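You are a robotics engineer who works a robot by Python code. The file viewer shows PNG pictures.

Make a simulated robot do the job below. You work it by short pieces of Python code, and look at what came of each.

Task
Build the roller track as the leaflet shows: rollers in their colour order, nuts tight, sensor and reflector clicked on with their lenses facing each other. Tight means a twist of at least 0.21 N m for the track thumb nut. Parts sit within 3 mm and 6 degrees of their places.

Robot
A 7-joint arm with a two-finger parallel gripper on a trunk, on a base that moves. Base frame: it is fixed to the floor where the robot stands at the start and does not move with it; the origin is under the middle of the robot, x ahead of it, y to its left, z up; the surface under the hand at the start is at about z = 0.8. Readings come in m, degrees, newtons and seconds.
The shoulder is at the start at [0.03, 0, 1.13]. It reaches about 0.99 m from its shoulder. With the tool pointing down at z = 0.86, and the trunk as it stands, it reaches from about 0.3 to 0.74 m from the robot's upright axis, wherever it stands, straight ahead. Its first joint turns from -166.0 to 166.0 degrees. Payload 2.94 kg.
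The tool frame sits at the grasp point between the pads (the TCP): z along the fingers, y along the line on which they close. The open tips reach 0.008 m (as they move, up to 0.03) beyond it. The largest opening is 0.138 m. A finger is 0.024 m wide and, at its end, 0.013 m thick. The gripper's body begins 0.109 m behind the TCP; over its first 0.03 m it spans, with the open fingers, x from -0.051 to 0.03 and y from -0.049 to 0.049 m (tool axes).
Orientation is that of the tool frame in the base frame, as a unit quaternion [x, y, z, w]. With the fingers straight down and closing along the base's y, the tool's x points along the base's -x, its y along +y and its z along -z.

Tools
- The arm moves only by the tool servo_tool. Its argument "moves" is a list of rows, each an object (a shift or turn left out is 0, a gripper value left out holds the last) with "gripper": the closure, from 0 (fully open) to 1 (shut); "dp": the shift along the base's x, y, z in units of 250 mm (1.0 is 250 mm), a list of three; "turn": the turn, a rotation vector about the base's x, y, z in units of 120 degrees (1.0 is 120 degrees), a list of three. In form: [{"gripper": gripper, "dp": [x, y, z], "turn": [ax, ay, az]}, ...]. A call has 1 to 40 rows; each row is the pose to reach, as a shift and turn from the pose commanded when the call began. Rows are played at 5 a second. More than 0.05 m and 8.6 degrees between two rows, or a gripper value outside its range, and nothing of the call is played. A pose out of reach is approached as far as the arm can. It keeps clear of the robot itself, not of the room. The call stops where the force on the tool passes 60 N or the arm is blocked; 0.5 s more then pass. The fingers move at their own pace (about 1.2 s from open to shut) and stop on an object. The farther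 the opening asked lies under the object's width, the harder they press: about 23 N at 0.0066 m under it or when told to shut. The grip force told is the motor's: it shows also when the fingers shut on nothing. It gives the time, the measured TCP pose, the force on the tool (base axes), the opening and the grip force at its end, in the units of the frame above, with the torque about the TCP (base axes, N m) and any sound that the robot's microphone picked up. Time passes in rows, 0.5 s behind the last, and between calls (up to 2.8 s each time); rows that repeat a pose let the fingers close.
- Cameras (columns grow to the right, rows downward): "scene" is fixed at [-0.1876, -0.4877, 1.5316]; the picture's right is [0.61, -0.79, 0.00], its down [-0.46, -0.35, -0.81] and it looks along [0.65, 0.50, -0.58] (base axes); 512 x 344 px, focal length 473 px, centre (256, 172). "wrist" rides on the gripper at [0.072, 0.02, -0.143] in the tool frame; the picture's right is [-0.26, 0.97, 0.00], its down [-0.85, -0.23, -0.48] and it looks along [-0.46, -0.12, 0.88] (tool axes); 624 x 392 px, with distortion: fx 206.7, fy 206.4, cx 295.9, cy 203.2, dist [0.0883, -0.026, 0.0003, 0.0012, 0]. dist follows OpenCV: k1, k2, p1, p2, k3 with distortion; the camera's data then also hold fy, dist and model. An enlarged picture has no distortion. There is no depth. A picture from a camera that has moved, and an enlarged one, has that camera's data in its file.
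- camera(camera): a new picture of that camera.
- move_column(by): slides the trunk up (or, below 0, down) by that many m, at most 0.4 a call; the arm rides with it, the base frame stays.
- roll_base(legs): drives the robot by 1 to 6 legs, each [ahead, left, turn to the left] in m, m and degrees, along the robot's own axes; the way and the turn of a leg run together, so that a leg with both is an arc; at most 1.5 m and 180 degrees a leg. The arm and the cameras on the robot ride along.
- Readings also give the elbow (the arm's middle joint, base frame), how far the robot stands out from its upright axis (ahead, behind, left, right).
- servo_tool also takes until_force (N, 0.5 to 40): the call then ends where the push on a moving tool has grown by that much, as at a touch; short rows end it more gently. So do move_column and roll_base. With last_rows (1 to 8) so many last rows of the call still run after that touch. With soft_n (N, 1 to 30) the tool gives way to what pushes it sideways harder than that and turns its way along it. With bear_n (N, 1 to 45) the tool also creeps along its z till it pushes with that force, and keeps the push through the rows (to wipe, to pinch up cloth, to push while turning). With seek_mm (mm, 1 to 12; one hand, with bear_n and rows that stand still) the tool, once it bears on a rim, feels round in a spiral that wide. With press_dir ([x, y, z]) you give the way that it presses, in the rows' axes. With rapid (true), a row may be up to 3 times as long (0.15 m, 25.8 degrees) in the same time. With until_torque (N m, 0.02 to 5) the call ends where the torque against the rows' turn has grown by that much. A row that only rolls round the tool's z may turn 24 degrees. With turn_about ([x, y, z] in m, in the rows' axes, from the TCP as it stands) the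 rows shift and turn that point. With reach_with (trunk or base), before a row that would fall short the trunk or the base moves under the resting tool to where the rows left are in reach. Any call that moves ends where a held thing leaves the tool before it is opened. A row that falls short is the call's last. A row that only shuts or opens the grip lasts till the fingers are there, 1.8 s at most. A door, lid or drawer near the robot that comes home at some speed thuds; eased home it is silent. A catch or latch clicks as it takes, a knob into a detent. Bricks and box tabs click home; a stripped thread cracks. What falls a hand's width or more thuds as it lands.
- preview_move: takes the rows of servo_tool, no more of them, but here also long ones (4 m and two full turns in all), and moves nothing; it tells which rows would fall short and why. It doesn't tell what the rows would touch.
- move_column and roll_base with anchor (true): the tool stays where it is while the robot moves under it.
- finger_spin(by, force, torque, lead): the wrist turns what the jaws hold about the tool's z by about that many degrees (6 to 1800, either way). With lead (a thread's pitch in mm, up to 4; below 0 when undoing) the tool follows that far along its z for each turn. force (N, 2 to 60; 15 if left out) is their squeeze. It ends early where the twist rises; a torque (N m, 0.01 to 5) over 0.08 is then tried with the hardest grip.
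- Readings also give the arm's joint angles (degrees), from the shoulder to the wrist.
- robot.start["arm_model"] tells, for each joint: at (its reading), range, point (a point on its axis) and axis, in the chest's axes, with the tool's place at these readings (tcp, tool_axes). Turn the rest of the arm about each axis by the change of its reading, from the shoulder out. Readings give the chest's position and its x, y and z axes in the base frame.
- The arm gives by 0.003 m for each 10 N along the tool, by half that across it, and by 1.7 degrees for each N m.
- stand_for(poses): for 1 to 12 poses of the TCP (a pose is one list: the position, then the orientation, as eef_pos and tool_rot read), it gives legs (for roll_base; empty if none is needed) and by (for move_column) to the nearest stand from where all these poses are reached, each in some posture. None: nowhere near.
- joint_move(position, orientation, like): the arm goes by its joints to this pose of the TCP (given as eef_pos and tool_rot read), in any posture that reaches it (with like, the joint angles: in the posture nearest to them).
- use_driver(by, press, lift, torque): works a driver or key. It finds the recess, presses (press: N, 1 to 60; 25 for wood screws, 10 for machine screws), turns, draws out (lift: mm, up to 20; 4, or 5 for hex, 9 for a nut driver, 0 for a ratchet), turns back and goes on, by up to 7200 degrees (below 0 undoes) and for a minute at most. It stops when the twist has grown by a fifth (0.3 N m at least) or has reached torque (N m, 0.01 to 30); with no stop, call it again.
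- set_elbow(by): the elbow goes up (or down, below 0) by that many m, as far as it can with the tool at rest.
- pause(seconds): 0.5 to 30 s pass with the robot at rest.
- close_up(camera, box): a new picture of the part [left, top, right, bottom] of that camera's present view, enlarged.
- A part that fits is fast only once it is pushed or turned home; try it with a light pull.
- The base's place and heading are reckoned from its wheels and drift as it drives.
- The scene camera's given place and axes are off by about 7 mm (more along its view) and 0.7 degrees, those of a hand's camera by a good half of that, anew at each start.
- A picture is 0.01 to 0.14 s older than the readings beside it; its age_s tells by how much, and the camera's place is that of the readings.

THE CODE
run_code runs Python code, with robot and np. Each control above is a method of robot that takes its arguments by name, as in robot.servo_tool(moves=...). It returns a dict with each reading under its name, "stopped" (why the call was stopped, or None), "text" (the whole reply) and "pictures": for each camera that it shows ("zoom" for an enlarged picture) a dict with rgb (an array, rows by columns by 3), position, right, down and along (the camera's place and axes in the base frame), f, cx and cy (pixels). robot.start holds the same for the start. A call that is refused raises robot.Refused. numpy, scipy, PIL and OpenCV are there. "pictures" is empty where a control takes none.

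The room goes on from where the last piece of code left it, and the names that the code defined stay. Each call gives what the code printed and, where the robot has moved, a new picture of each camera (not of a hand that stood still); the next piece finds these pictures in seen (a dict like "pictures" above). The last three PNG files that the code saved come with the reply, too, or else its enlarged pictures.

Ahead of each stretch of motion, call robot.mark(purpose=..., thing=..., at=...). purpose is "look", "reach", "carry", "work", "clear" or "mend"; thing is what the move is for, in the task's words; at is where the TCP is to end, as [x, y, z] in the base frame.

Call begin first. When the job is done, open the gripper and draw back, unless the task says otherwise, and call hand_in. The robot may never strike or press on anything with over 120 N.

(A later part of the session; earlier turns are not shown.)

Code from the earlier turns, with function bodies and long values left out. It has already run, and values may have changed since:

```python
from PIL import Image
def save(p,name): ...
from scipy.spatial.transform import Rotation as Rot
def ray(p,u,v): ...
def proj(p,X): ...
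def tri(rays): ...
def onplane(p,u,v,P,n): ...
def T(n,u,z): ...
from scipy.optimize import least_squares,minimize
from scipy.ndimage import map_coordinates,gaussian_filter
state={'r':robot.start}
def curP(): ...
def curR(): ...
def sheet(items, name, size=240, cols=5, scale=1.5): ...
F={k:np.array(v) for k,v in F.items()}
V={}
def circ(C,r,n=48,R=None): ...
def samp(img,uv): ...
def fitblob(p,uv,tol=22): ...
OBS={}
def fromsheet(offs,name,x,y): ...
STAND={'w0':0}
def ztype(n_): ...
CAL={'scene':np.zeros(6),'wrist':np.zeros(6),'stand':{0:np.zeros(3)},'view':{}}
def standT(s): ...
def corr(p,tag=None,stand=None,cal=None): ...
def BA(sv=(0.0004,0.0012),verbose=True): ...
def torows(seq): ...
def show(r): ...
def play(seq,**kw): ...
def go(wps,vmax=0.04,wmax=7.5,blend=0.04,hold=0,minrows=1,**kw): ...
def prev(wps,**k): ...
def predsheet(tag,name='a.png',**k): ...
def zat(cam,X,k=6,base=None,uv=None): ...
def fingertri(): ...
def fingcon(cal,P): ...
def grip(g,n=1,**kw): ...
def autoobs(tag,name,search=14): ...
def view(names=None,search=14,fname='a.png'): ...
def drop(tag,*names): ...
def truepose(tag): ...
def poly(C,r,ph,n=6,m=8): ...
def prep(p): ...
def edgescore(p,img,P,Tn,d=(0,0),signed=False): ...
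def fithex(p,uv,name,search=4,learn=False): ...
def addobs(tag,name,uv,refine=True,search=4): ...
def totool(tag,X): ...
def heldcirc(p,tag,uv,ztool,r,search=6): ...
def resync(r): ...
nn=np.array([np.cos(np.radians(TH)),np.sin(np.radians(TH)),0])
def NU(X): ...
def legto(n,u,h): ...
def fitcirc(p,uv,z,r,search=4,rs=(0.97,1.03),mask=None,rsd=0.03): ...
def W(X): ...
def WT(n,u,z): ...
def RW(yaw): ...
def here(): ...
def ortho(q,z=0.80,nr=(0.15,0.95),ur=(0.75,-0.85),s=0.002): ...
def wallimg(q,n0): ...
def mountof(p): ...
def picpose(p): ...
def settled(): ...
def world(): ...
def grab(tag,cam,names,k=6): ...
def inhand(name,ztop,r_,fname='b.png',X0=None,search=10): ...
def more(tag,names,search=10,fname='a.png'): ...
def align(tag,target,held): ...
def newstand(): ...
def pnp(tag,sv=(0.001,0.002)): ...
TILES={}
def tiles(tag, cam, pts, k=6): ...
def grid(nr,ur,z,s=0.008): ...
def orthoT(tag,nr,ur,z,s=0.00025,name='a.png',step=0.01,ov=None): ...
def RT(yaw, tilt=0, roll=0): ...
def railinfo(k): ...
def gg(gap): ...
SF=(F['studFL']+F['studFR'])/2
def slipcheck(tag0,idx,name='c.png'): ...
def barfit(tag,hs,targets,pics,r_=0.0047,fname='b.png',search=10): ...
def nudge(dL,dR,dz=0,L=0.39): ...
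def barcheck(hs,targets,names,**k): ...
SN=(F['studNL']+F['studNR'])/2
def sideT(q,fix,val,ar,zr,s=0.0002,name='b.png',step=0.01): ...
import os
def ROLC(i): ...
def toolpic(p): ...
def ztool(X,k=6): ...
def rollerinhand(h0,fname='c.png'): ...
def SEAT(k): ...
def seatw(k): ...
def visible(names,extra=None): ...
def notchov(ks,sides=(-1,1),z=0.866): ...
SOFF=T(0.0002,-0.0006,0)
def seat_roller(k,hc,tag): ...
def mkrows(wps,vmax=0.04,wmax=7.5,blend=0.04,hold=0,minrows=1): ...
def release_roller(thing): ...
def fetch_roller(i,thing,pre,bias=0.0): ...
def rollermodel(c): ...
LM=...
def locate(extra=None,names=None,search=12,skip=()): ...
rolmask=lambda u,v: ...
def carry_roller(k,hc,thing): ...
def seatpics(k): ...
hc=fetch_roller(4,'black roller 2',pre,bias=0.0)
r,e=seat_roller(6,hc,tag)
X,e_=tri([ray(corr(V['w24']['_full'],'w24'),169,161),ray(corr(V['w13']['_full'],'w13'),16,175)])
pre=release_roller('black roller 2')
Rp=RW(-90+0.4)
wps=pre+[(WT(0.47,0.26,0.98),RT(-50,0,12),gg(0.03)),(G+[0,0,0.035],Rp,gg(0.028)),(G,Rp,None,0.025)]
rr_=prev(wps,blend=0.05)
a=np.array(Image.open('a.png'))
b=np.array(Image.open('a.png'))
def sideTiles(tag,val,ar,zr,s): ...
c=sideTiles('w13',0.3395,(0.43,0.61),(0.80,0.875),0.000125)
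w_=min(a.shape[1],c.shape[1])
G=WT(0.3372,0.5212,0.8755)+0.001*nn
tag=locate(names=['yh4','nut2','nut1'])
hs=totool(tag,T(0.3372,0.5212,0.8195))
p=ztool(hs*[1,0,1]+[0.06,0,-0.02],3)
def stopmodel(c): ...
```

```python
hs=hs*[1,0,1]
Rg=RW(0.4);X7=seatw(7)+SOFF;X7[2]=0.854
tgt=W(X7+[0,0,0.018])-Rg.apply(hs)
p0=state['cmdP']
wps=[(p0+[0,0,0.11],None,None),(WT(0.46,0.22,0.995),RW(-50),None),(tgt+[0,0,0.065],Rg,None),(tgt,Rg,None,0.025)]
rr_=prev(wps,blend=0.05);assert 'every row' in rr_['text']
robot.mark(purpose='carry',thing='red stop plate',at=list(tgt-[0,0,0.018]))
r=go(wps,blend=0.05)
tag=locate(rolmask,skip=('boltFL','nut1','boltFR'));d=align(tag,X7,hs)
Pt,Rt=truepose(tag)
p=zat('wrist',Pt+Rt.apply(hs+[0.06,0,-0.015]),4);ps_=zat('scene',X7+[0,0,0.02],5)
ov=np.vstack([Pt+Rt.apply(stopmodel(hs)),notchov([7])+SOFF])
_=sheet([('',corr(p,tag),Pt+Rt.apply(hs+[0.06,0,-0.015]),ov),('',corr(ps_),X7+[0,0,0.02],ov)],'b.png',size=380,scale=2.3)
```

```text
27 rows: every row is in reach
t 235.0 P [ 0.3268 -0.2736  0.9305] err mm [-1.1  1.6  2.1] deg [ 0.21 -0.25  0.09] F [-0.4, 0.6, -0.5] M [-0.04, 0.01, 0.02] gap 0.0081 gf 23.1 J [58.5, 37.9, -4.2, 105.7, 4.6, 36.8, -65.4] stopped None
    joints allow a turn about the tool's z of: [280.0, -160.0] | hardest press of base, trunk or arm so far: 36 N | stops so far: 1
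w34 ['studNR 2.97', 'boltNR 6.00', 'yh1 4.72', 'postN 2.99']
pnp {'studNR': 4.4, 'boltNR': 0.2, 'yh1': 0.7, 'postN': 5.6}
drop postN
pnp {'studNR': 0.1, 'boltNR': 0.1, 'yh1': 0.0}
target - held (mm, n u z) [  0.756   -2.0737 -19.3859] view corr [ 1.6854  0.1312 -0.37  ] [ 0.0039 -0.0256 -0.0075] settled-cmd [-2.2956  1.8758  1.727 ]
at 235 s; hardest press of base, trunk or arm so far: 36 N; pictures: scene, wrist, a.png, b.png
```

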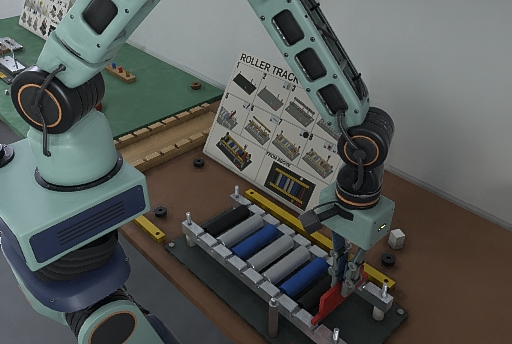

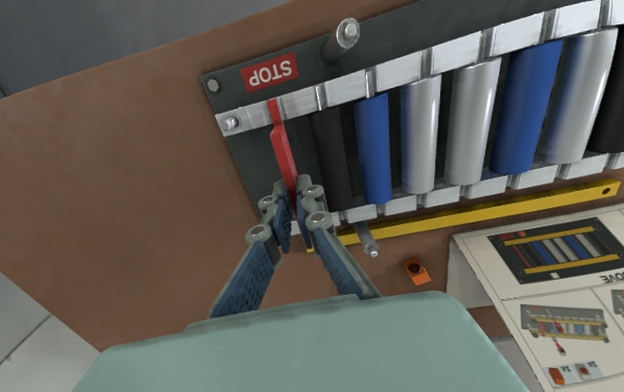

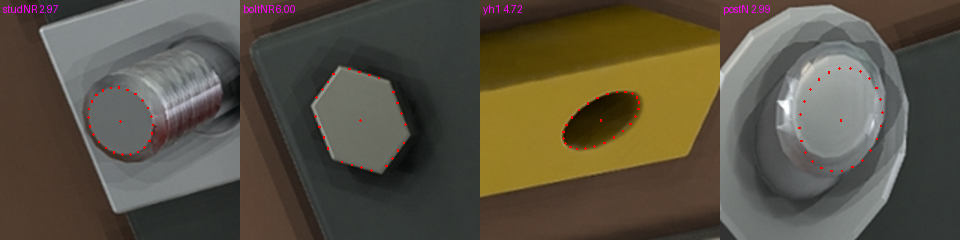

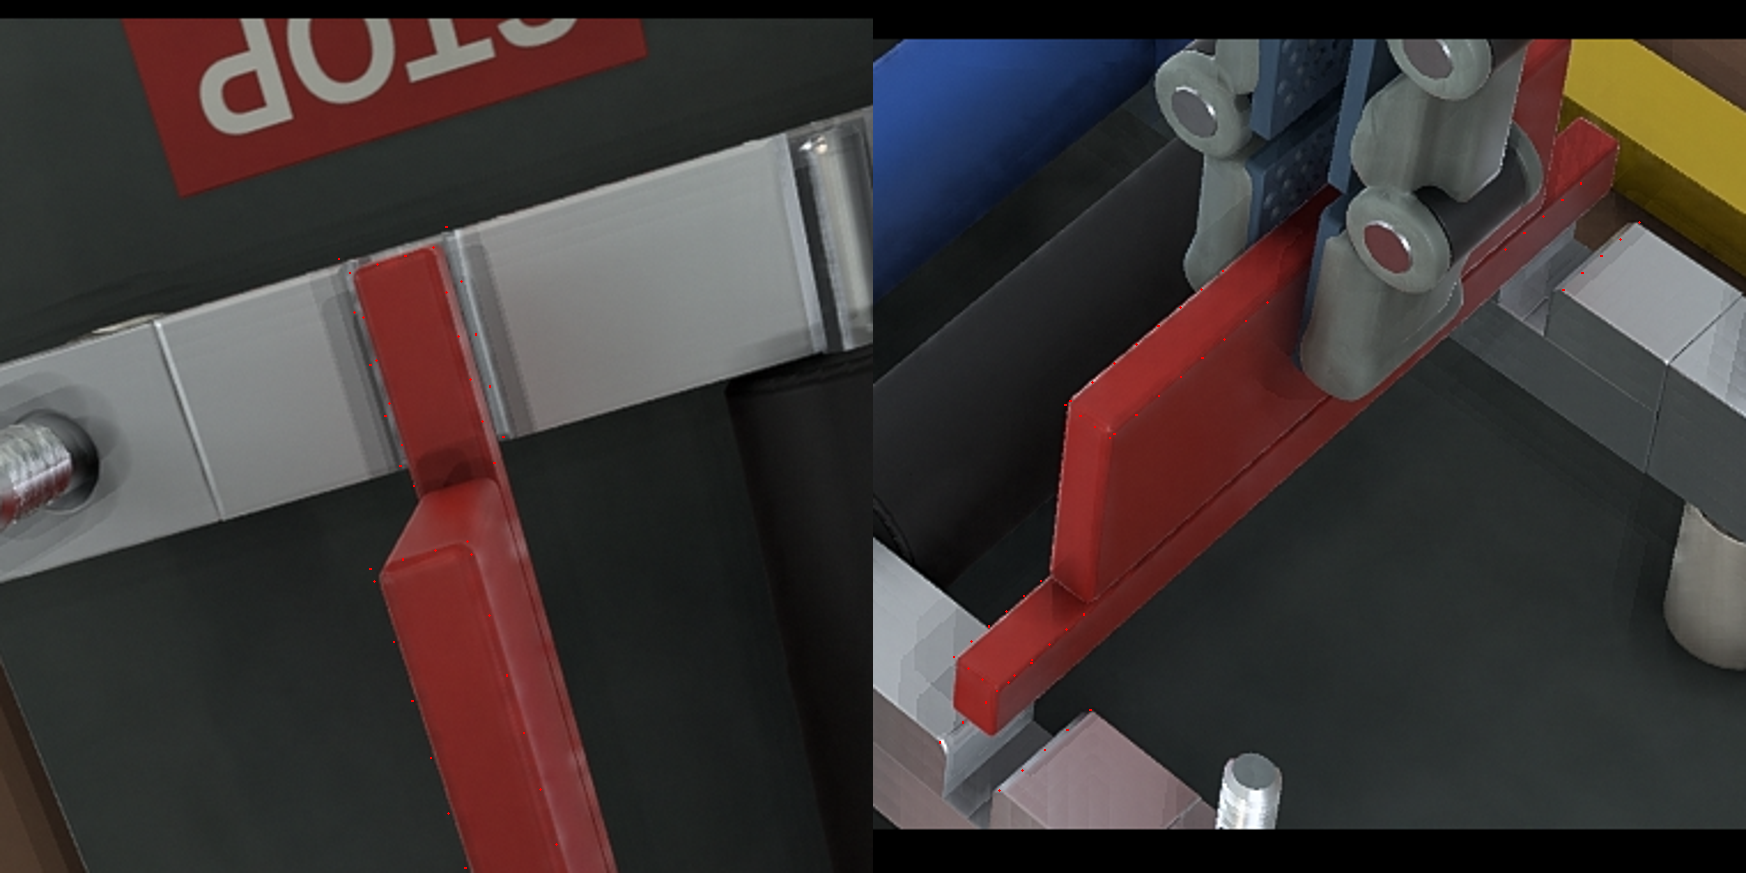

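```python
p1=state['cmdP']+T(0.0008,-0.0015,0);R1=Rot.from_euler('z',-0.3,degrees=True)*state['cmdR'];D=-d[2]
seq=[(p1-[0,0,z],R1,1.0) for z in [0.0,0.002,0.005,0.008,0.011,0.014,0.017,D,D+0.002]]
r=play(seq,until_force=6)
Pt,Rt=world();print(NU(Pt+Rt.apply(hs)-X7)*1e3)
a=ztool(hs+[0.06,0,-0.015],4);b=zat('scene',X7+[0,0,0.01],5);Image.fromarray(np.hstack([a['rgb'][:344],b['rgb']])).save('a.png')
```

```text
t 237.7 P [ 0.3283 -0.2768  0.9104] err mm [0. 0. 0.] deg [ 0.67 -0.28  0.28] F [-0.2, 1.7, 0.3] M [0.1, -0.02, 0.02] gap 0.0081 gf 22.8 J [59.1, 40.7, -3.7, 104.7, 5.0, 35.3, -65.9] stopped stopped in row 9: the force on the tool changed by as much as was asked; the commanded pose now lies on the row's line, as far along as the tool got
    joints allow a turn about the tool's z of: [280.0, -160.0] | hardest press of base, trunk or arm so far: 36 N | stops so far: 1 | stopped in row 9: the force on the tool changed by as much as was asked; the commanded pose now lies on the row's line, as far along as the tool got
[ 0.5164 -0.0254 -0.2377]
at 238 s; hardest press of base, trunk or arm so far: 36 N; pictures: scene, wrist, a.png
```

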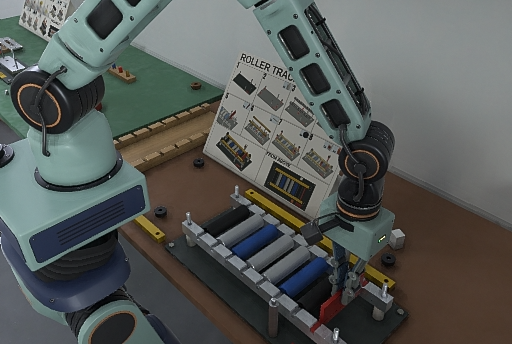

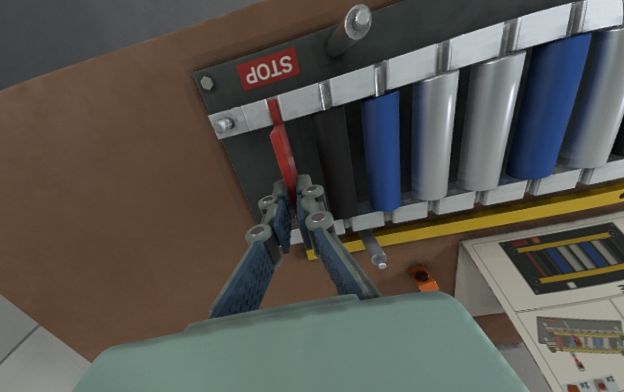

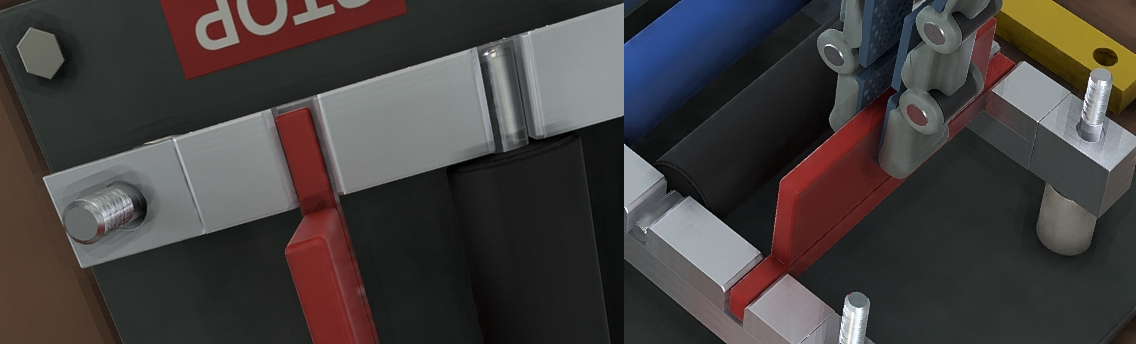

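```python
robot.mark(purpose='clear',thing='red stop plate',at=list(curP()+[0,0,0.06]))
r=grip(gg(0.02))
p0=state['cmdP'].copy()
def barinfo(a,b):
    L,R_=F[a],F[b];d=NU(L-R_);return (L+R_)/2,-np.degrees(np.arctan2(d[0],d[1]))
CY,aY=barinfo('yh1','yh2');print(NU(CY),aY)
Rp=RW(-90+aY);G=W(CY*[1,1,0]+[0,0,0.7995+0.0045+0.0287])
wps=[(p0+[0,0,0.07],None,None),(G+[0,0,0.14]-0.02*nn,RW(-80),gg(0.033)),(G+[0,0,0.08],Rp,None),(G+[0,0,0.022],Rp,None,0.03)]
rr_=prev(wps+[(G,None,None)],blend=0.04);assert 'every row' in rr_['text']
robot.mark(purpose='reach',thing='yellow bar 1',at=list(G))
r=go(wps,blend=0.04)
tag=locate(skip=('boltFL','nut1','boltFR','boltNR','boltNL'))
print(NU(truepose(tag)[0]),NU(CY))
```

```text
t 238.3 P [ 0.3282 -0.2771  0.909 ] err mm [-0.1 -0.3 -1.4] deg [-0.02 -0.23  0.39] F [0.6, 0.1, 0.0] M [-0.03, 0.02, 0.01] gap 0.0203 gf 0.1 J [58.8, 40.6, -3.9, 105.1, 4.9, 34.3, -65.6] stopped None
    mean force: [-0.48, 0.64, 0.13] | joints allow a turn about the tool's z of: [280.0, -160.0] | hardest press of base, trunk or arm so far: 36 N | stops so far: 1
[ 0.5101 -0.0303  0.8129] 0.11012688239281784
19 rows: every row is in reach
t 242.3 P [ 0.5002 -0.109   0.854 ] err mm [-1.7 -0.8 -0.7] deg [-0.16  0.01  0.28] F [-0.3, 0.0, 0.0] M [-0.01, 0.04, 0.0] gap 0.0332 gf 0.2 J [18.4, 45.4, -16.4, 112.8, 27.6, 25.6, 35.0] stopped None
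    joints allow a turn about the tool's z of: [170.0, -280.0] | hardest press of base, trunk or arm so far: 36 N | stops so far: 1
w35 ['nut4 4.28']
pnp {'nut4': 0.1}
[ 0.5082 -0.0323  0.8531] [ 0.5101 -0.0303  0.8129]
at 242 s; hardest press of base, trunk or arm so far: 36 N; pictures: scene, wrist, a.png
```

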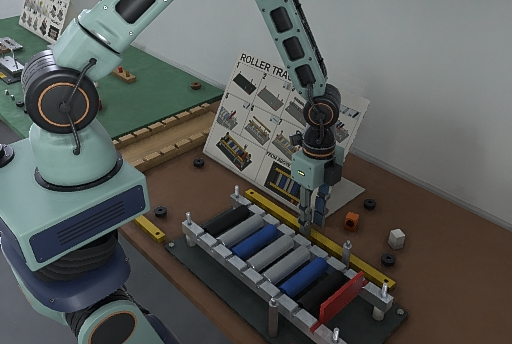

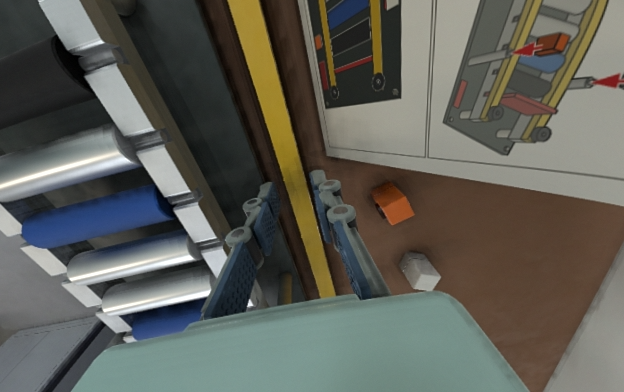

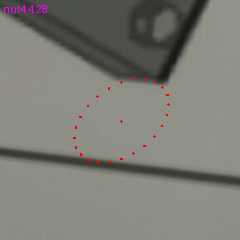

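```python
drop(tag,'nut4');CAL['view'][tag]=np.zeros(6)
print(NU(truepose(tag)[0]))
G2=G+T(0.001,0.0005,0.0007)
r=go([(G2,Rp,None)],vmax=0.012)
r=grip(1.0)
state['nv']+=1;tag='w%d'%state['nv'];STAND[tag]=state['stand'];grab(tag,'wrist',[]);CAL['view'][tag]=np.zeros(6)
print(NU(truepose(tag)[0]),here())
hL=totool(tag,F['yh1']);hR=totool(tag,F['yh2']);print(hL*1e3,hR*1e3)
tiles(tag,'wrist',[truepose(tag)[0]+truepose(tag)[1].apply([x,y,0.02]) for x in(0.11,0.1,0.05,-0.1,-0.13) for y in(-0.012,0.012)])
a=zat('scene',CY+[0,0,0.01],6);save(a,'a.png')
_=orthoT(tag,(0.49,0.53),(-0.19,0.10),0.8128,s=0.00016,name='b.png',ov=[CY+s_*(F['yh1']-CY)+w_*nn for s_ in np.linspace(-1,1,21) for w_ in(-.01,.01)])
```

```text
[ 0.5097 -0.0288  0.853 ]
t 243.5 P [ 0.5031 -0.1075  0.8327] err mm [ 0.2  0.3 -0.7] deg [-0.09 -0.07  0.28] F [-0.5, 0.3, -0.3] M [0.01, 0.0, 0.0] gap 0.0332 gf 0.1 J [19.4, 48.4, -14.8, 111.8, 28.6, 23.2, 34.2] stopped None
    joints allow a turn about the tool's z of: [170.0, -280.0] | hardest press of base, trunk or arm so far: 36 N | stops so far: 1
t 244.3 P [ 0.5032 -0.1075  0.833 ] err mm [ 0.3  0.3 -0.4] deg [-0.09 -0.07  0.28] F [-0.3, 0.0, -0.3] M [-0.01, -0.01, -0.01] gap 0.0203 gf 22.5 J [19.4, 48.3, -14.9, 111.9, 28.6, 23.3, 34.3] stopped None
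    mean force: [-0.18, -0.02, -0.22] | joints allow a turn about the tool's z of: [170.0, -280.0] | hardest press of base, trunk or arm so far: 36 N | stops so far: 1
[ 0.5096 -0.0297  0.8318] [ 0.5113 -0.0294  0.833 ]
[194.2746   1.1849  18.4305] [-195.4997   -0.1602   19.3725]
at 244 s; hardest press of base, trunk or arm so far: 36 N; pictures: scene, wrist, a.png, b.png
```

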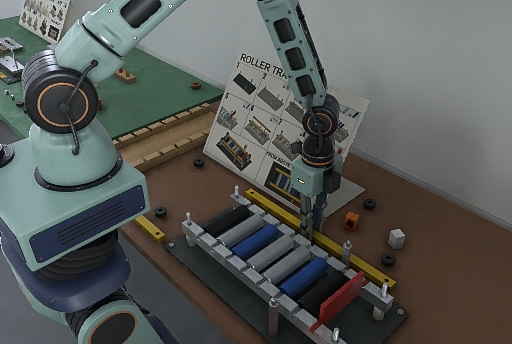

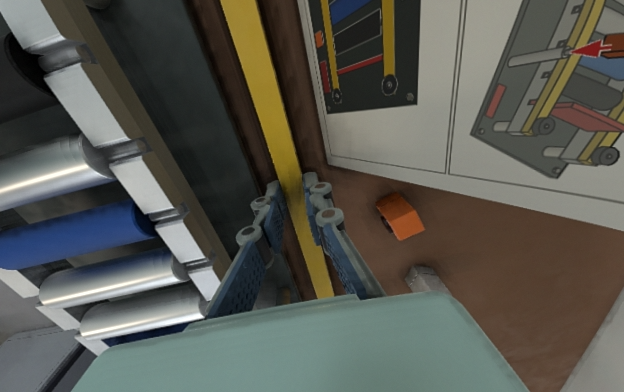

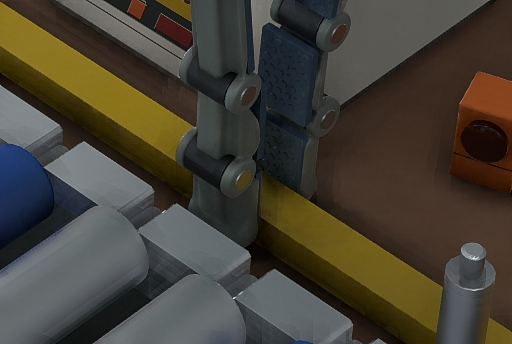

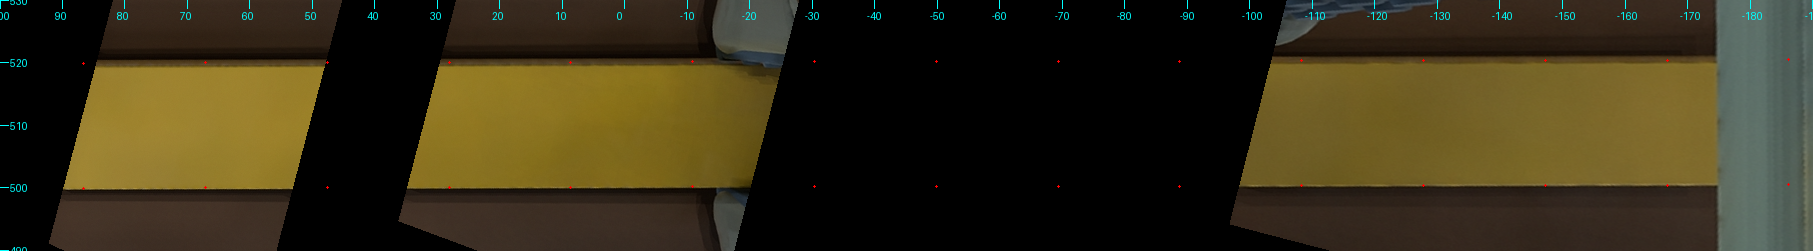

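```python
hL=np.array([0.1946,0.0,0.0190]);hR=np.array([-0.1952,0.0,0.0199]);hC=(hL+hR)/2
LM.remove('yh1');LM.remove('yh2')
Rg=RW(-90+0.12-0.1)
tgt=W(SF+[0,0,0.011+0.0133])-Rg.apply(hC)
p0=state['cmdP']
robot.mark(purpose='carry',thing='yellow bar 1',at=list(tgt-[0,0,0.04]))
wps=[(p0+[0,0,0.14],None,None),(tgt+[0,0,0.034],Rg,None),(tgt,Rg,None,0.02)]
r=go(wps,vmax=0.035,blend=0.03,hold=1)
barmask=lambda u,v:abs(u-(240+(v-0)*0.285))<32
def barline(ztop,xs=(0.105,0.05,-0.10,-0.13)):
    pts=[]
    for xc in (0.10,0.04,-0.115):
        p=ztool(np.array([xc,0,ztop]),6);img=gaussian_filter(p['rgb'].astype(float),(1,1,0));H_,W_=img.shape[:2]
        yel=(img[...,0]+img[...,1])/2-img[...,2]
        for x in xc+np.linspace(-0.015,0.015,7):
            ys=np.arange(-0.014,-0.006,0.00003);uv=proj(p,np.stack([0*ys+x,ys,0*ys+ztop],1))
            if uv[:,1].min()<3 or uv[:,1].max()>H_-3 or uv[:,0].min()<3 or uv[:,0].max()>W_-3: continue
            f=map_coordinates(yel,[uv[:,1]-.5,uv[:,0]-.5],order=1);g=np.gradient(gaussian_filter(f,3))
            if f[-20:].mean()-f[:20].mean()>15: pts.append((x,ys[np.argmax(g)]+0.0099))
    pts=np.array(pts);s=least_squares(lambda c:(c[0]+c[1]*pts[:,0]-pts[:,1])/1e-4,[0,0],loss='soft_l1');print('bar line y0 %.2f mm, angle %.2f deg, n=%d, rms %.2f'%(s.x[0]*1e3,np.degrees(s.x[1]),len(pts),np.std(s.fun)*.1));return s.x
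def barcheck2(hs_,targets,skip=(),fname='b.png'):
    tag=locate(barmask,skip=skip);Pt,Rt=truepose(tag);zt_=(hs_[0][2]+hs_[1][2])/2;c=barline(zt_)
    A=[Pt+Rt.apply([h_[0],c[0]+c[1]*h_[0],h_[2]]) for h_ in hs_];cam=corr(V[tag]['_full'],tag)['position']
    nrm=np.cross(A[0]-cam,A[1]-cam);nrm/=np.linalg.norm(nrm);out=[];it=[]
    for X0,S in zip(A,targets):
        q=corr(zat('scene',X0,6));uv,rr,_=fitcirc(q,proj(q,X0)[0],X0[2],0.0047,12);X=onplane(q,*uv,cam,nrm)
        print(' hand says',(NU(S-X0)*1e3).round(2),'| both cameras',(NU(S-X)*1e3).round(2));out.append((S-X0,S-X))
        it.append(('',q,X-[0,0,0.01],np.vstack([circ(X,rr,20),circ(S,0.003,16),circ(S*[1,1,0]+[0,0,X[2]],0.0004,4)])))
    sheet(it,fname,size=300,scale=2.2);return tag,out
tag,o=barcheck2((hL,hR),(F['studFL'],F['studFR']),skip=('boltFL','boltFR','boltNR','boltNL','nut1'))
```

```text
t 246.8 P [ 0.4183 -0.1308  0.9387] err mm [ 0.6  1.6 -0.3] deg [-0.09 -0.07  0.37] F [0.0, 0.2, -1.5] M [0.0, -0.04, 0.01] gap 0.0203 gf 22.7 J [22.1, 30.6, -23.5, 122.3, 22.8, 31.2, 27.8] stopped None
    joints allow a turn about the tool's z of: [180.0, -280.0] | hardest press of base, trunk or arm so far: 36 N | stops so far: 1
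w37 ['nut3 4.29', 'nut4 4.28', 'postN 3.01']
pnp {'nut3': 0.6, 'nut4': 0.3, 'postN': 0.2}
bar line y0 0.21 mm, angle 0.13 deg, n=21, rms 0.03
 hand says [  0.57  -1.62 -23.71] | both cameras [  0.55   0.73 -23.81]
 hand says [ -0.63  -1.66 -23.53] | both cameras [ -0.54  -0.1  -22.85]
at 247 s; hardest press of base, trunk or arm so far: 36 N; pictures: scene, wrist, a.png, b.png
```

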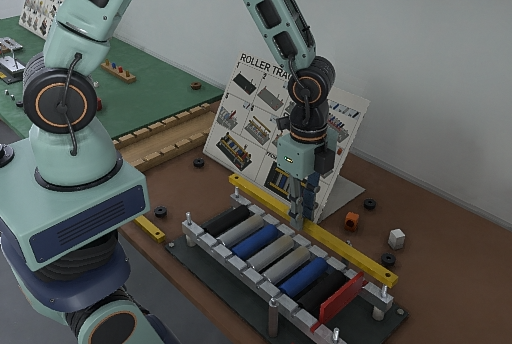

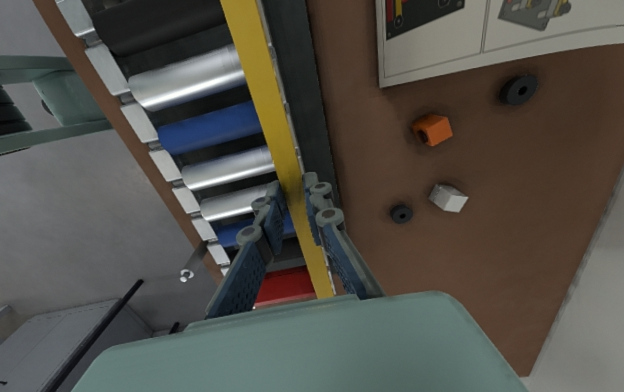

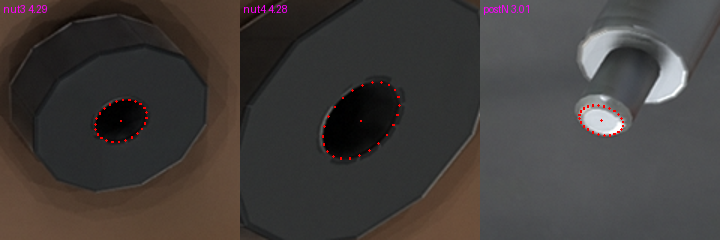

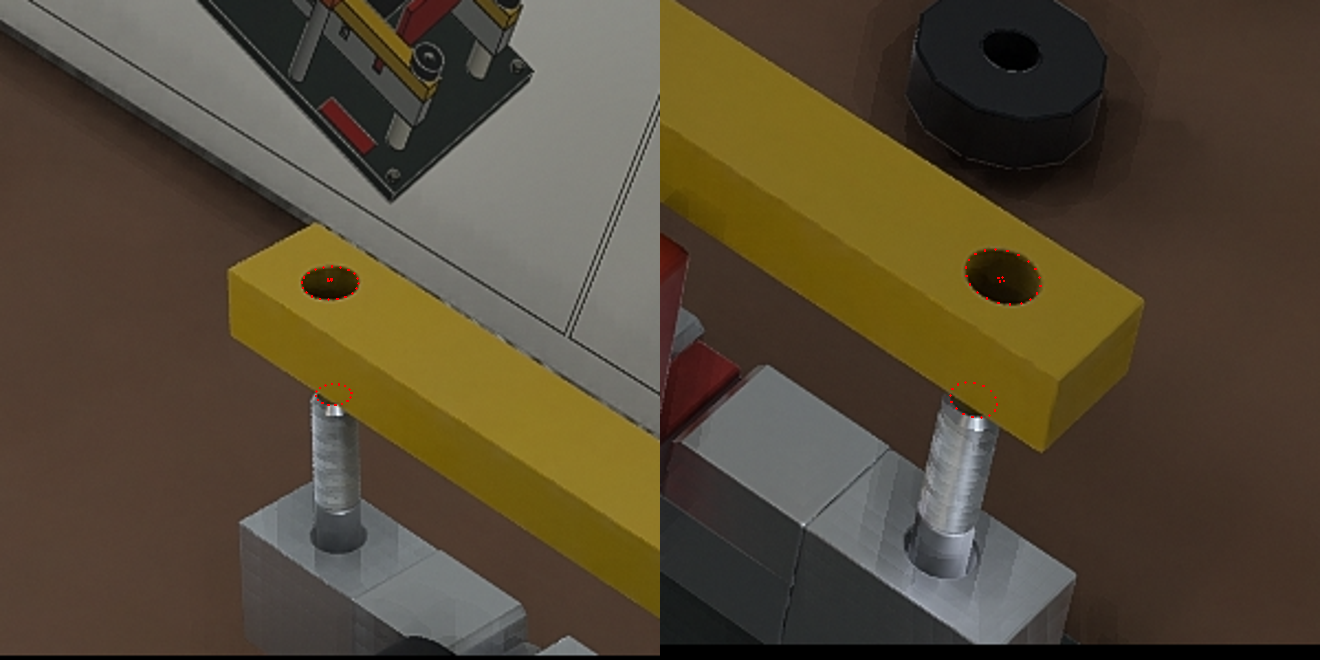

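```python
p1=state['cmdP']+T(0,0.0003,0);R1=Rot.from_euler('z',-0.08,degrees=True)*state['cmdR']
seq=[(p1-[0,0,z],R1,1.0) for z in [0.001,0.005,0.008,0.011,0.014]+list(np.arange(0.018,0.039,0.004))+[0.040,0.042]]
r=play(seq,until_force=3.5)
print(here())
pics=[zat('scene',S-[0,0,0.02],6) for S in (F['studFL'],SF,F['studFR'])]
Image.fromarray(np.hstack([p['rgb'] for p in pics])).save('a.png')
```

```text
t 249.9 P [ 0.4173 -0.1329  0.8999] err mm [0. 0. 0.] deg [-0.09 -0.07  0.45] F [0.2, 0.9, 0.4] M [-0.02, 0.06, -0.04] gap 0.0203 gf 23.1 J [25.6, 35.9, -19.5, 122.1, 26.4, 25.9, 24.6] stopped stopped in row 13: the force on the tool changed by as much as was asked; the commanded pose now lies on the row's line, as far along as the tool got
    joints allow a turn about the tool's z of: [180.0, -280.0] | hardest press of base, trunk or arm so far: 36 N | stops so far: 1 | stopped in row 13: the force on the tool changed by as much as was asked; the commanded pose now lies on the row's line, as far along as the tool got
[ 0.4305 -0.0679  0.8999]
at 250 s; hardest press of base, trunk or arm so far: 36 N; pictures: scene, wrist, a.png
```

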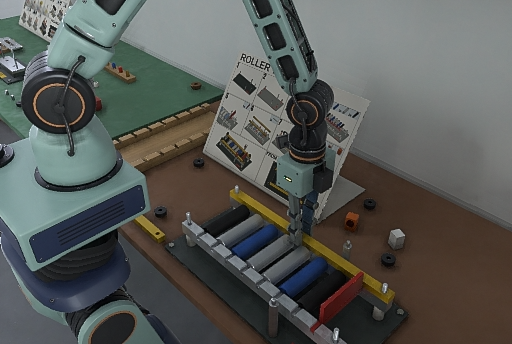

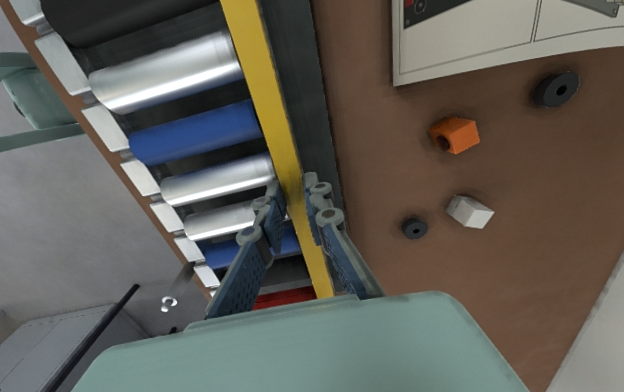

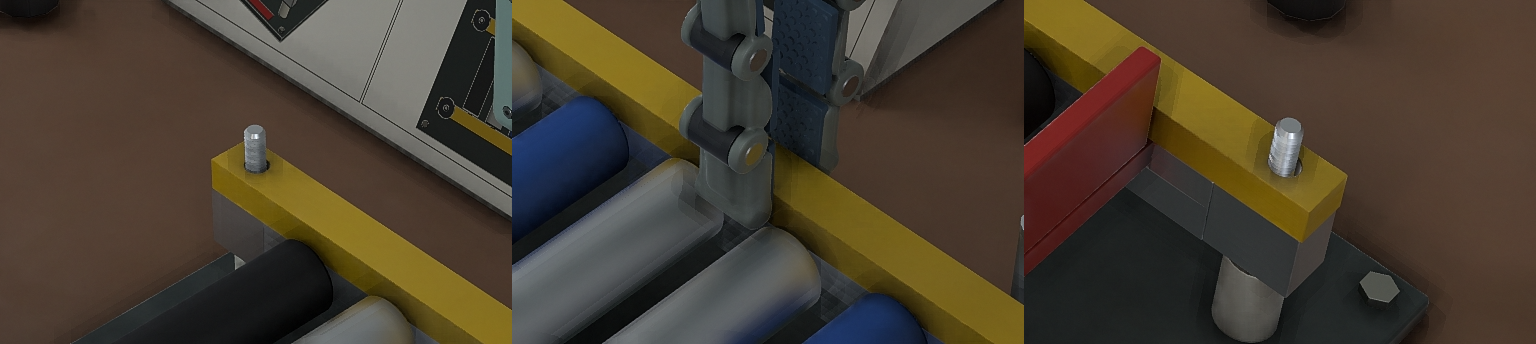

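```python
robot.mark(purpose='clear',thing='yellow bar 1',at=list(curP()+[0,0,0.06]))
r=grip(gg(0.030))
p0=state['cmdP'].copy()
CY,aY=barinfo('yh4','yh3');print(NU(CY),aY)
robot.mark(purpose='reach',thing='yellow bar 2',at=list(W(CY*[1,1,0]+[0,0,0.833])))
wps=[(p0+[0,0,0.075],None,None),(WT(0.45,0.22,0.975),RW(-89.5),gg(0.033)),(WT(0.376,0.545,0.94),None,None)]
rr_=prev(wps,blend=0.05);assert 'every row' in rr_['text']
r=go(wps,blend=0.05)
h0=state['r']['robot x, y, heading'][2]+np.degrees(CAL['stand'][state['stand']][2])
leg=legto(-0.02,0.05,h0);print(leg)
r=robot.roll_base(legs=[leg]);resync(r)
newstand()
tag=view(visible(['yh3','nut1','nut2','boltNL','studNL','studFL']),search=45)
```

```text
t 250.5 P [ 0.4172 -0.1328  0.8999] err mm [-0.1  0.1  0. ] deg [-0.09 -0.07  0.12] F [0.7, -0.3, 0.7] M [0.0, -0.02, 0.01] gap 0.0295 gf 0.1 J [25.5, 35.9, -19.6, 122.1, 26.5, 26.0, 24.8] stopped None
    mean force: [0.34, -0.4, 0.17] | joints allow a turn about the tool's z of: [180.0, -280.0] | hardest press of base, trunk or arm so far: 36 N | stops so far: 1
[0.2569 0.3947 0.8129] 0.4916857129382942
20 rows: every row is in reach
t 255.0 P [0.4599 0.4815 0.9396] err mm [ 0.7  0.5 -0.4] deg [-0.16  0.01 -0.11] F [0.1, 0.4, -0.3] M [0.01, 0.01, -0.02] gap 0.0325 gf 0.0 J [-67.7, 31.5, -16.5, 118.1, 15.9, 32.6, 130.2] stopped None
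    joints allow a turn about the tool's z of: [80.0, -360.0] | hardest press of base, trunk or arm so far: 36 N | stops so far: 1
[-0.12083257043297933, -0.15431413733901933, 9.71445146547012e-17]
t 257.1 P [0.3159 0.3409 0.9397] err mm [0. 0. 0.] deg [0. 0. 0.] F [0.1, -1.4, -0.4] M [-0.04, -0.01, -0.03] gap 0.0325 gf 0.0 J [-67.6, 31.4, -16.4, 118.2, 16.0, 32.4, 130.0] stopped None
    hardest press of base, trunk or arm so far: 36 N | stops so far: 1
   base [-0.0113, 0.0451, -8.3] chest [-0.0103, 0.0451, 1.2] trunk [-0.419, 0.034]
w38 ['nut2 4.27']
at 257 s; hardest press of base, trunk or arm so far: 36 N; pictures: scene, wrist, a.png
```

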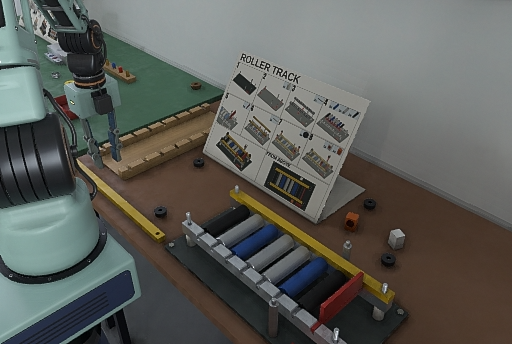

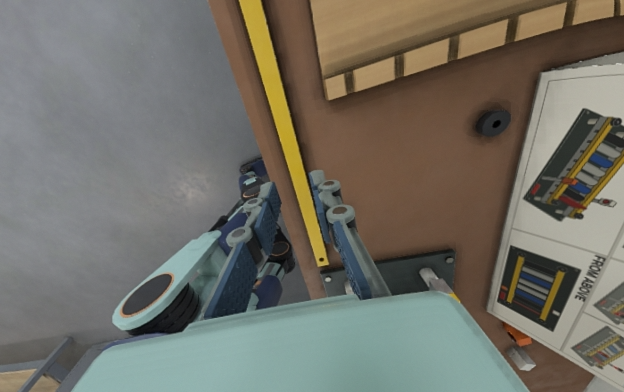

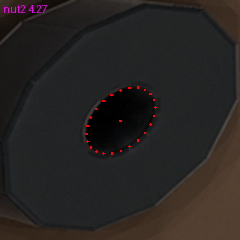

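```python
more(tag,['yh3','boltNL','boltFL'],search=25,fname='b.png')
def fitstand(tags):
    s=state['stand'];ks=[k for k in OBS if k[0] in tags]
    def res(x):
        CAL['stand'][s]=x[:3];r=[]
        for i,t in enumerate(tags): CAL['view'][t]=x[3+6*i:9+6*i];r+=list(CAL['view'][t]/np.array([.0012]*3+[.0007]*3))
        for k in ks: r+=list((proj(corr(V[k[0]][k[1]],k[0]),F[k[1]])[0]-OBS[k])/0.7)
        return np.array(r+list(x[:3]/[.01,.01,.02]))
    o_=least_squares(res,np.concatenate([CAL['stand'][s]]+[CAL['view'].get(t,np.zeros(6)) for t in tags]),loss='soft_l1',f_scale=1.5,x_scale=1e-3);r=res(o_.x)
    print('stand',CAL['stand'][s]*[1e3,1e3,57.3],'res px',np.abs(r[6*len(tags):-3]).max().round(2)*.7)
fitstand([tag]);print(NU(truepose(tag)[0]),NU(CY),CAL['view'][tag][3:]*1e3)
```

```text
stand [-0.9264 -1.469  -0.2337] res px 0.16799999999999998
[0.2598 0.3868 0.9389] [0.2569 0.3947 0.8129] [-0.0045 -0.0072  0.3332]
at 257 s; hardest press of base, trunk or arm so far: 36 N; pictures: b.png
```

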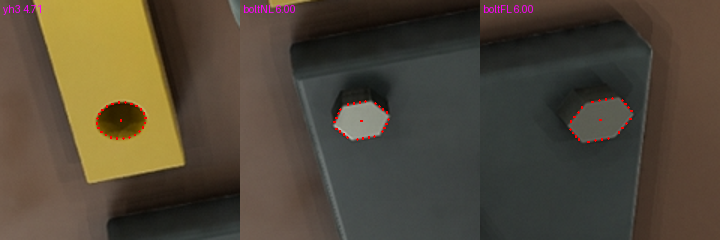

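```python
Rp=RW(-90+aY-0.1);G=W(CY*[1,1,0]+[0,0,0.8335])
r=go([(G+[0,0,0.045],Rp,gg(0.033)),(G,Rp,None,0.016)],vmax=0.03)
assert abs(r['ft_force'][2])<3
r=grip(1.0)
tag=view(visible(['nut2','boltFL']),search=14);pnp(tag)
hL=totool(tag,F['yh4']);hR=totool(tag,F['yh3']);print(hL*1e3,hR*1e3);hL[1]=hR[1]=0
hC=(hL+hR)/2
LM.remove('yh3');LM.remove('yh4')
Rg=RW(-90+0.12-0.25)
tgt=W(SN+[0,0,0.011+0.0133])-Rg.apply(hC)
p0=state['cmdP']
wps=[(p0+[0,0,0.145]+0.01*nn,None,None),(WT(0.335,0.12,0.978),Rg,None),(tgt+[0,0,0.038],Rg,None),(tgt,Rg,None,0.02)]
rr_=prev(wps,vmax=0.035,blend=0.03);assert 'every row' in rr_['text']
robot.mark(purpose='carry',thing='yellow bar 2',at=list(tgt-[0,0,0.04]))
r=go(wps,vmax=0.035,blend=0.03,hold=1)
tag,o=barcheck2((hL,hR),(F['studNL'],F['studNR']),skip=('boltFL','boltFR','boltNR','boltNL','nut1'))
```

```text
t 258.7 P [0.3159 0.3502 0.8339] err mm [ 0.8 -0.1  0.4] deg [-0.15  0.17 -0.2 ] F [-0.2, -1.0, -0.8] M [0.01, 0.04, 0.0] gap 0.0325 gf 0.0 J [-63.3, 46.5, -10.2, 114.9, 21.5, 20.4, 126.2] stopped None
    joints allow a turn about the tool's z of: [80.0, -360.0] | hardest press of base, trunk or arm so far: 36 N | stops so far: 1
t 259.5 P [0.3159 0.3502 0.8341] err mm [ 0.8 -0.1  0.6] deg [-0.16  0.01 -0.2 ] F [-0.2, 0.5, -0.2] M [0.02, -0.03, 0.0] gap 0.0199 gf 22.7 J [-63.3, 46.5, -10.2, 115.0, 21.5, 20.4, 126.2] stopped None
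    mean force: [-0.06, -0.21, 0.11] | joints allow a turn about the tool's z of: [80.0, -360.0] | hardest press of base, trunk or arm so far: 36 N | stops so far: 1
w39 ['nut2 4.26', 'boltFL 6.00']
pnp {'nut2': 0.1, 'boltFL': 0.1}
[194.5489  -1.1391  20.2509] [-194.864    -0.1411   20.4235]
22 rows: every row is in reach
t 264.3 P [ 0.2836 -0.1125  0.9387] err mm [ 0.2  0.4 -1.2] deg [ 0.25  0.06 -0.02] F [0.3, 0.0, -0.1] M [-0.01, 0.03, 0.0] gap 0.0199 gf 22.7 J [-1.6, 21.2, -25.3, 140.3, 24.5, 22.4, 45.5] stopped None
    joints allow a turn about the tool's z of: [170.0, -300.0] | hardest press of base, trunk or arm so far: 36 N | stops so far: 1
w40 ['nut3 4.27', 'postF 3.00']
pnp {'nut3': 0.3, 'postF': 0.3}
bar line y0 0.13 mm, angle -0.05 deg, n=21, rms 0.01
 hand says [  0.2   -0.16 -24.04] | both cameras [  0.14  -0.57 -24.49]
 hand says [  0.68  -0.52 -22.06] | both cameras [  0.66  -0.8  -22.19]
at 264 s; hardest press of base, trunk or arm so far: 36 N; pictures: scene, wrist, a.png, b.png
```

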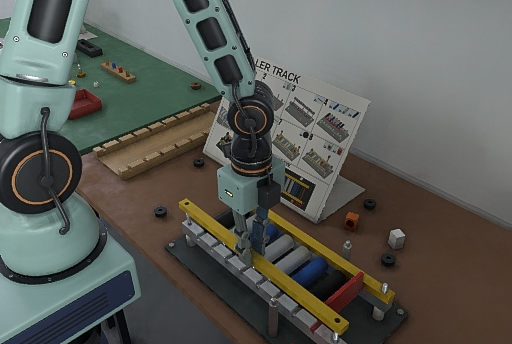

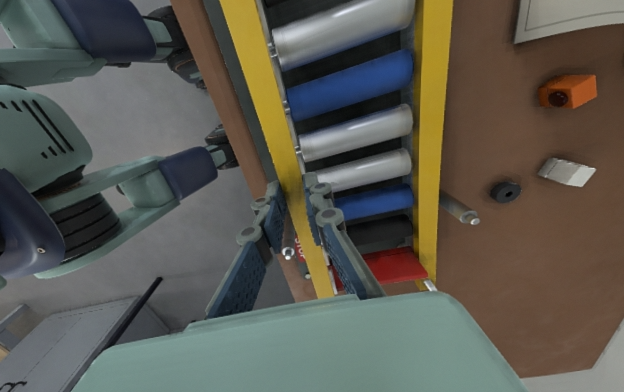

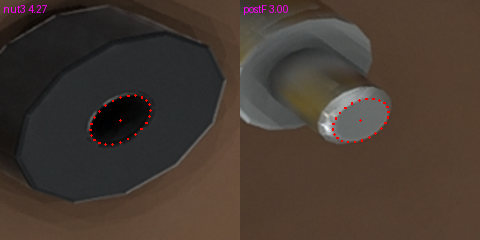

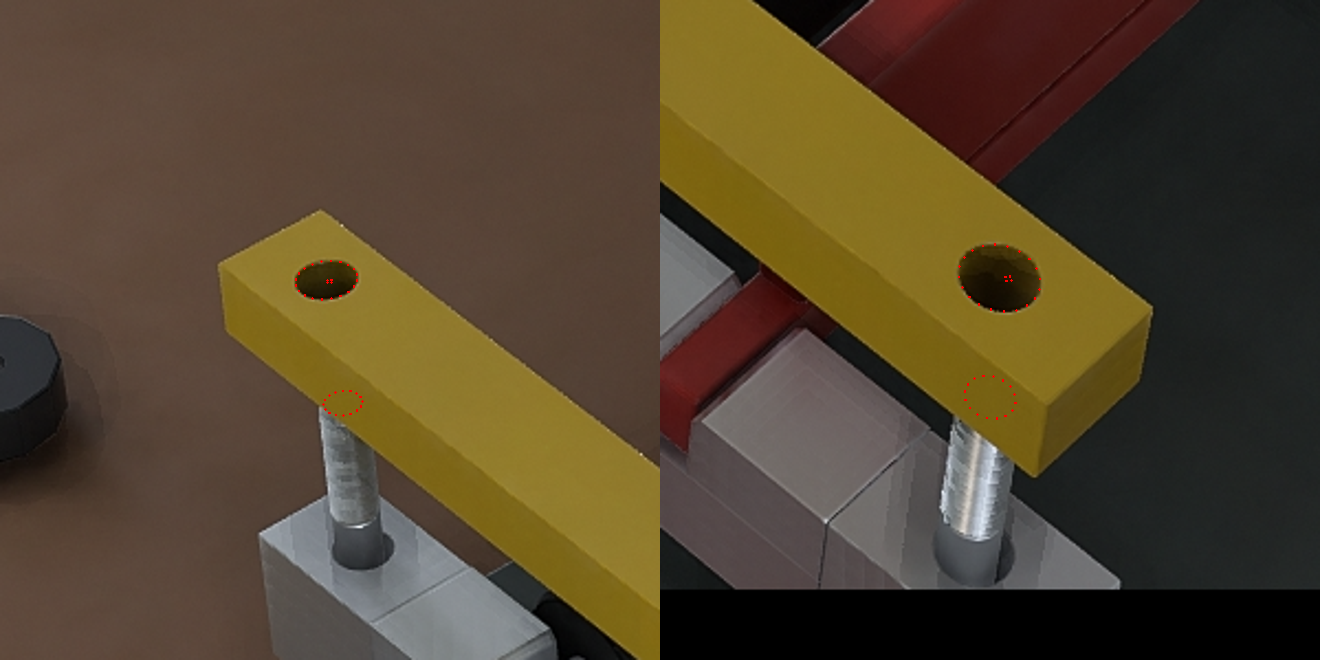

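```python
p1=state['cmdP']+T(0.0003,-0.0006,0);R1=Rot.from_rotvec(nn*np.radians(-0.25))*state['cmdR']
seq=[(p1-[0,0,z],R1,1.0) for z in [0.001,0.004,0.007,0.010,0.013]+list(np.arange(0.017,0.038,0.004))+[0.040,0.042]]
r=play(seq,until_force=3.5)
print(here())
pics=[zat('scene',S-[0,0,0.02],6) for S in (F['studNL'],SN,F['studNR']+[0,0,0.03])]
Image.fromarray(np.hstack([p['rgb'] for p in pics])).save('a.png')
```

```text
t 267.2 P [ 0.2848 -0.115   0.9041] err mm [0. 0. 0.] deg [0.1  0.13 0.07] F [-0.5, -0.5, -1.5] M [-0.02, 0.05, 0.01] gap 0.0199 gf 22.4 J [4.4, 27.2, -18.5, 140.0, 30.2, 16.3, 40.2] stopped stopped in row 12: the force on the tool changed by as much as was asked; the commanded pose now lies on the row's line, as far along as the tool got
    joints allow a turn about the tool's z of: [170.0, -310.0] | hardest press of base, trunk or arm so far: 36 N | stops so far: 1 | stopped in row 12: the force on the tool changed by as much as was asked; the commanded pose now lies on the row's line, as far along as the tool got
[ 0.2986 -0.0697  0.9041]
at 267 s; hardest press of base, trunk or arm so far: 36 N; pictures: scene, wrist, a.png
```

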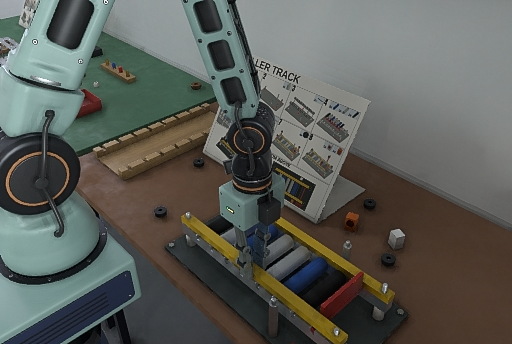

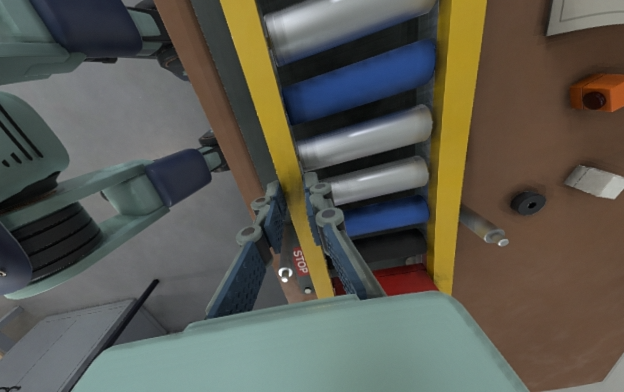

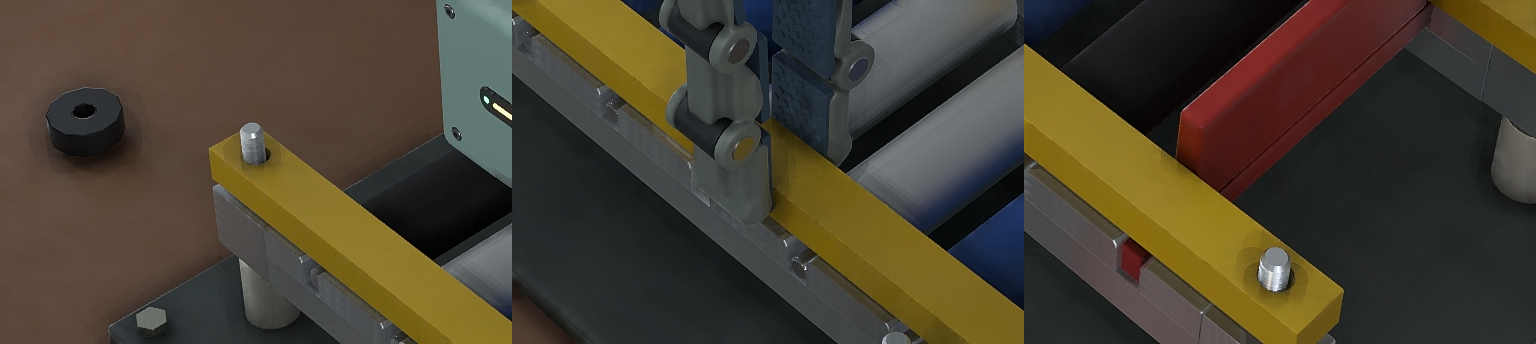

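```python
p1=state['cmdP']+T(-0.0007,0.0009,0);R1=state['cmdR']
seq=[(p1+[0,0,0.0005],R1,1.0)]*2+[(p1-[0,0,z],R1,1.0) for z in [0.0015,0.003,0.0045,0.006,0.007]]
r=play(seq,until_force=4.5)
print(here())
pics=[zat('scene',S-[0,0,0.02],6) for S in (F['studNL'],SN,F['studNR']+[0,0,0.03])]
Image.fromarray(np.hstack([p['rgb'] for p in pics])).save('a.png')
```

```text
t 269.0 P [ 0.2847 -0.1126  0.9018] err mm [0. 0. 0.] deg [-0.08 -0.01  0.07] F [0.5, -1.8, -0.8] M [-0.05, -0.04, 0.04] gap 0.0199 gf 22.3 J [4.6, 27.5, -17.9, 140.1, 30.7, 15.5, 40.0] stopped stopped in row 6: the force on the tool changed by as much as was asked; the commanded pose now lies on the row's line, as far along as the tool got
    joints allow a turn about the tool's z of: [170.0, -310.0] | hardest press of base, trunk or arm so far: 36 N | stops so far: 1 | stopped in row 6: the force on the tool changed by as much as was asked; the commanded pose now lies on the row's line, as far along as the tool got
[ 0.2981 -0.0673  0.9018]
at 269 s; hardest press of base, trunk or arm so far: 36 N; pictures: scene, wrist, a.png
```

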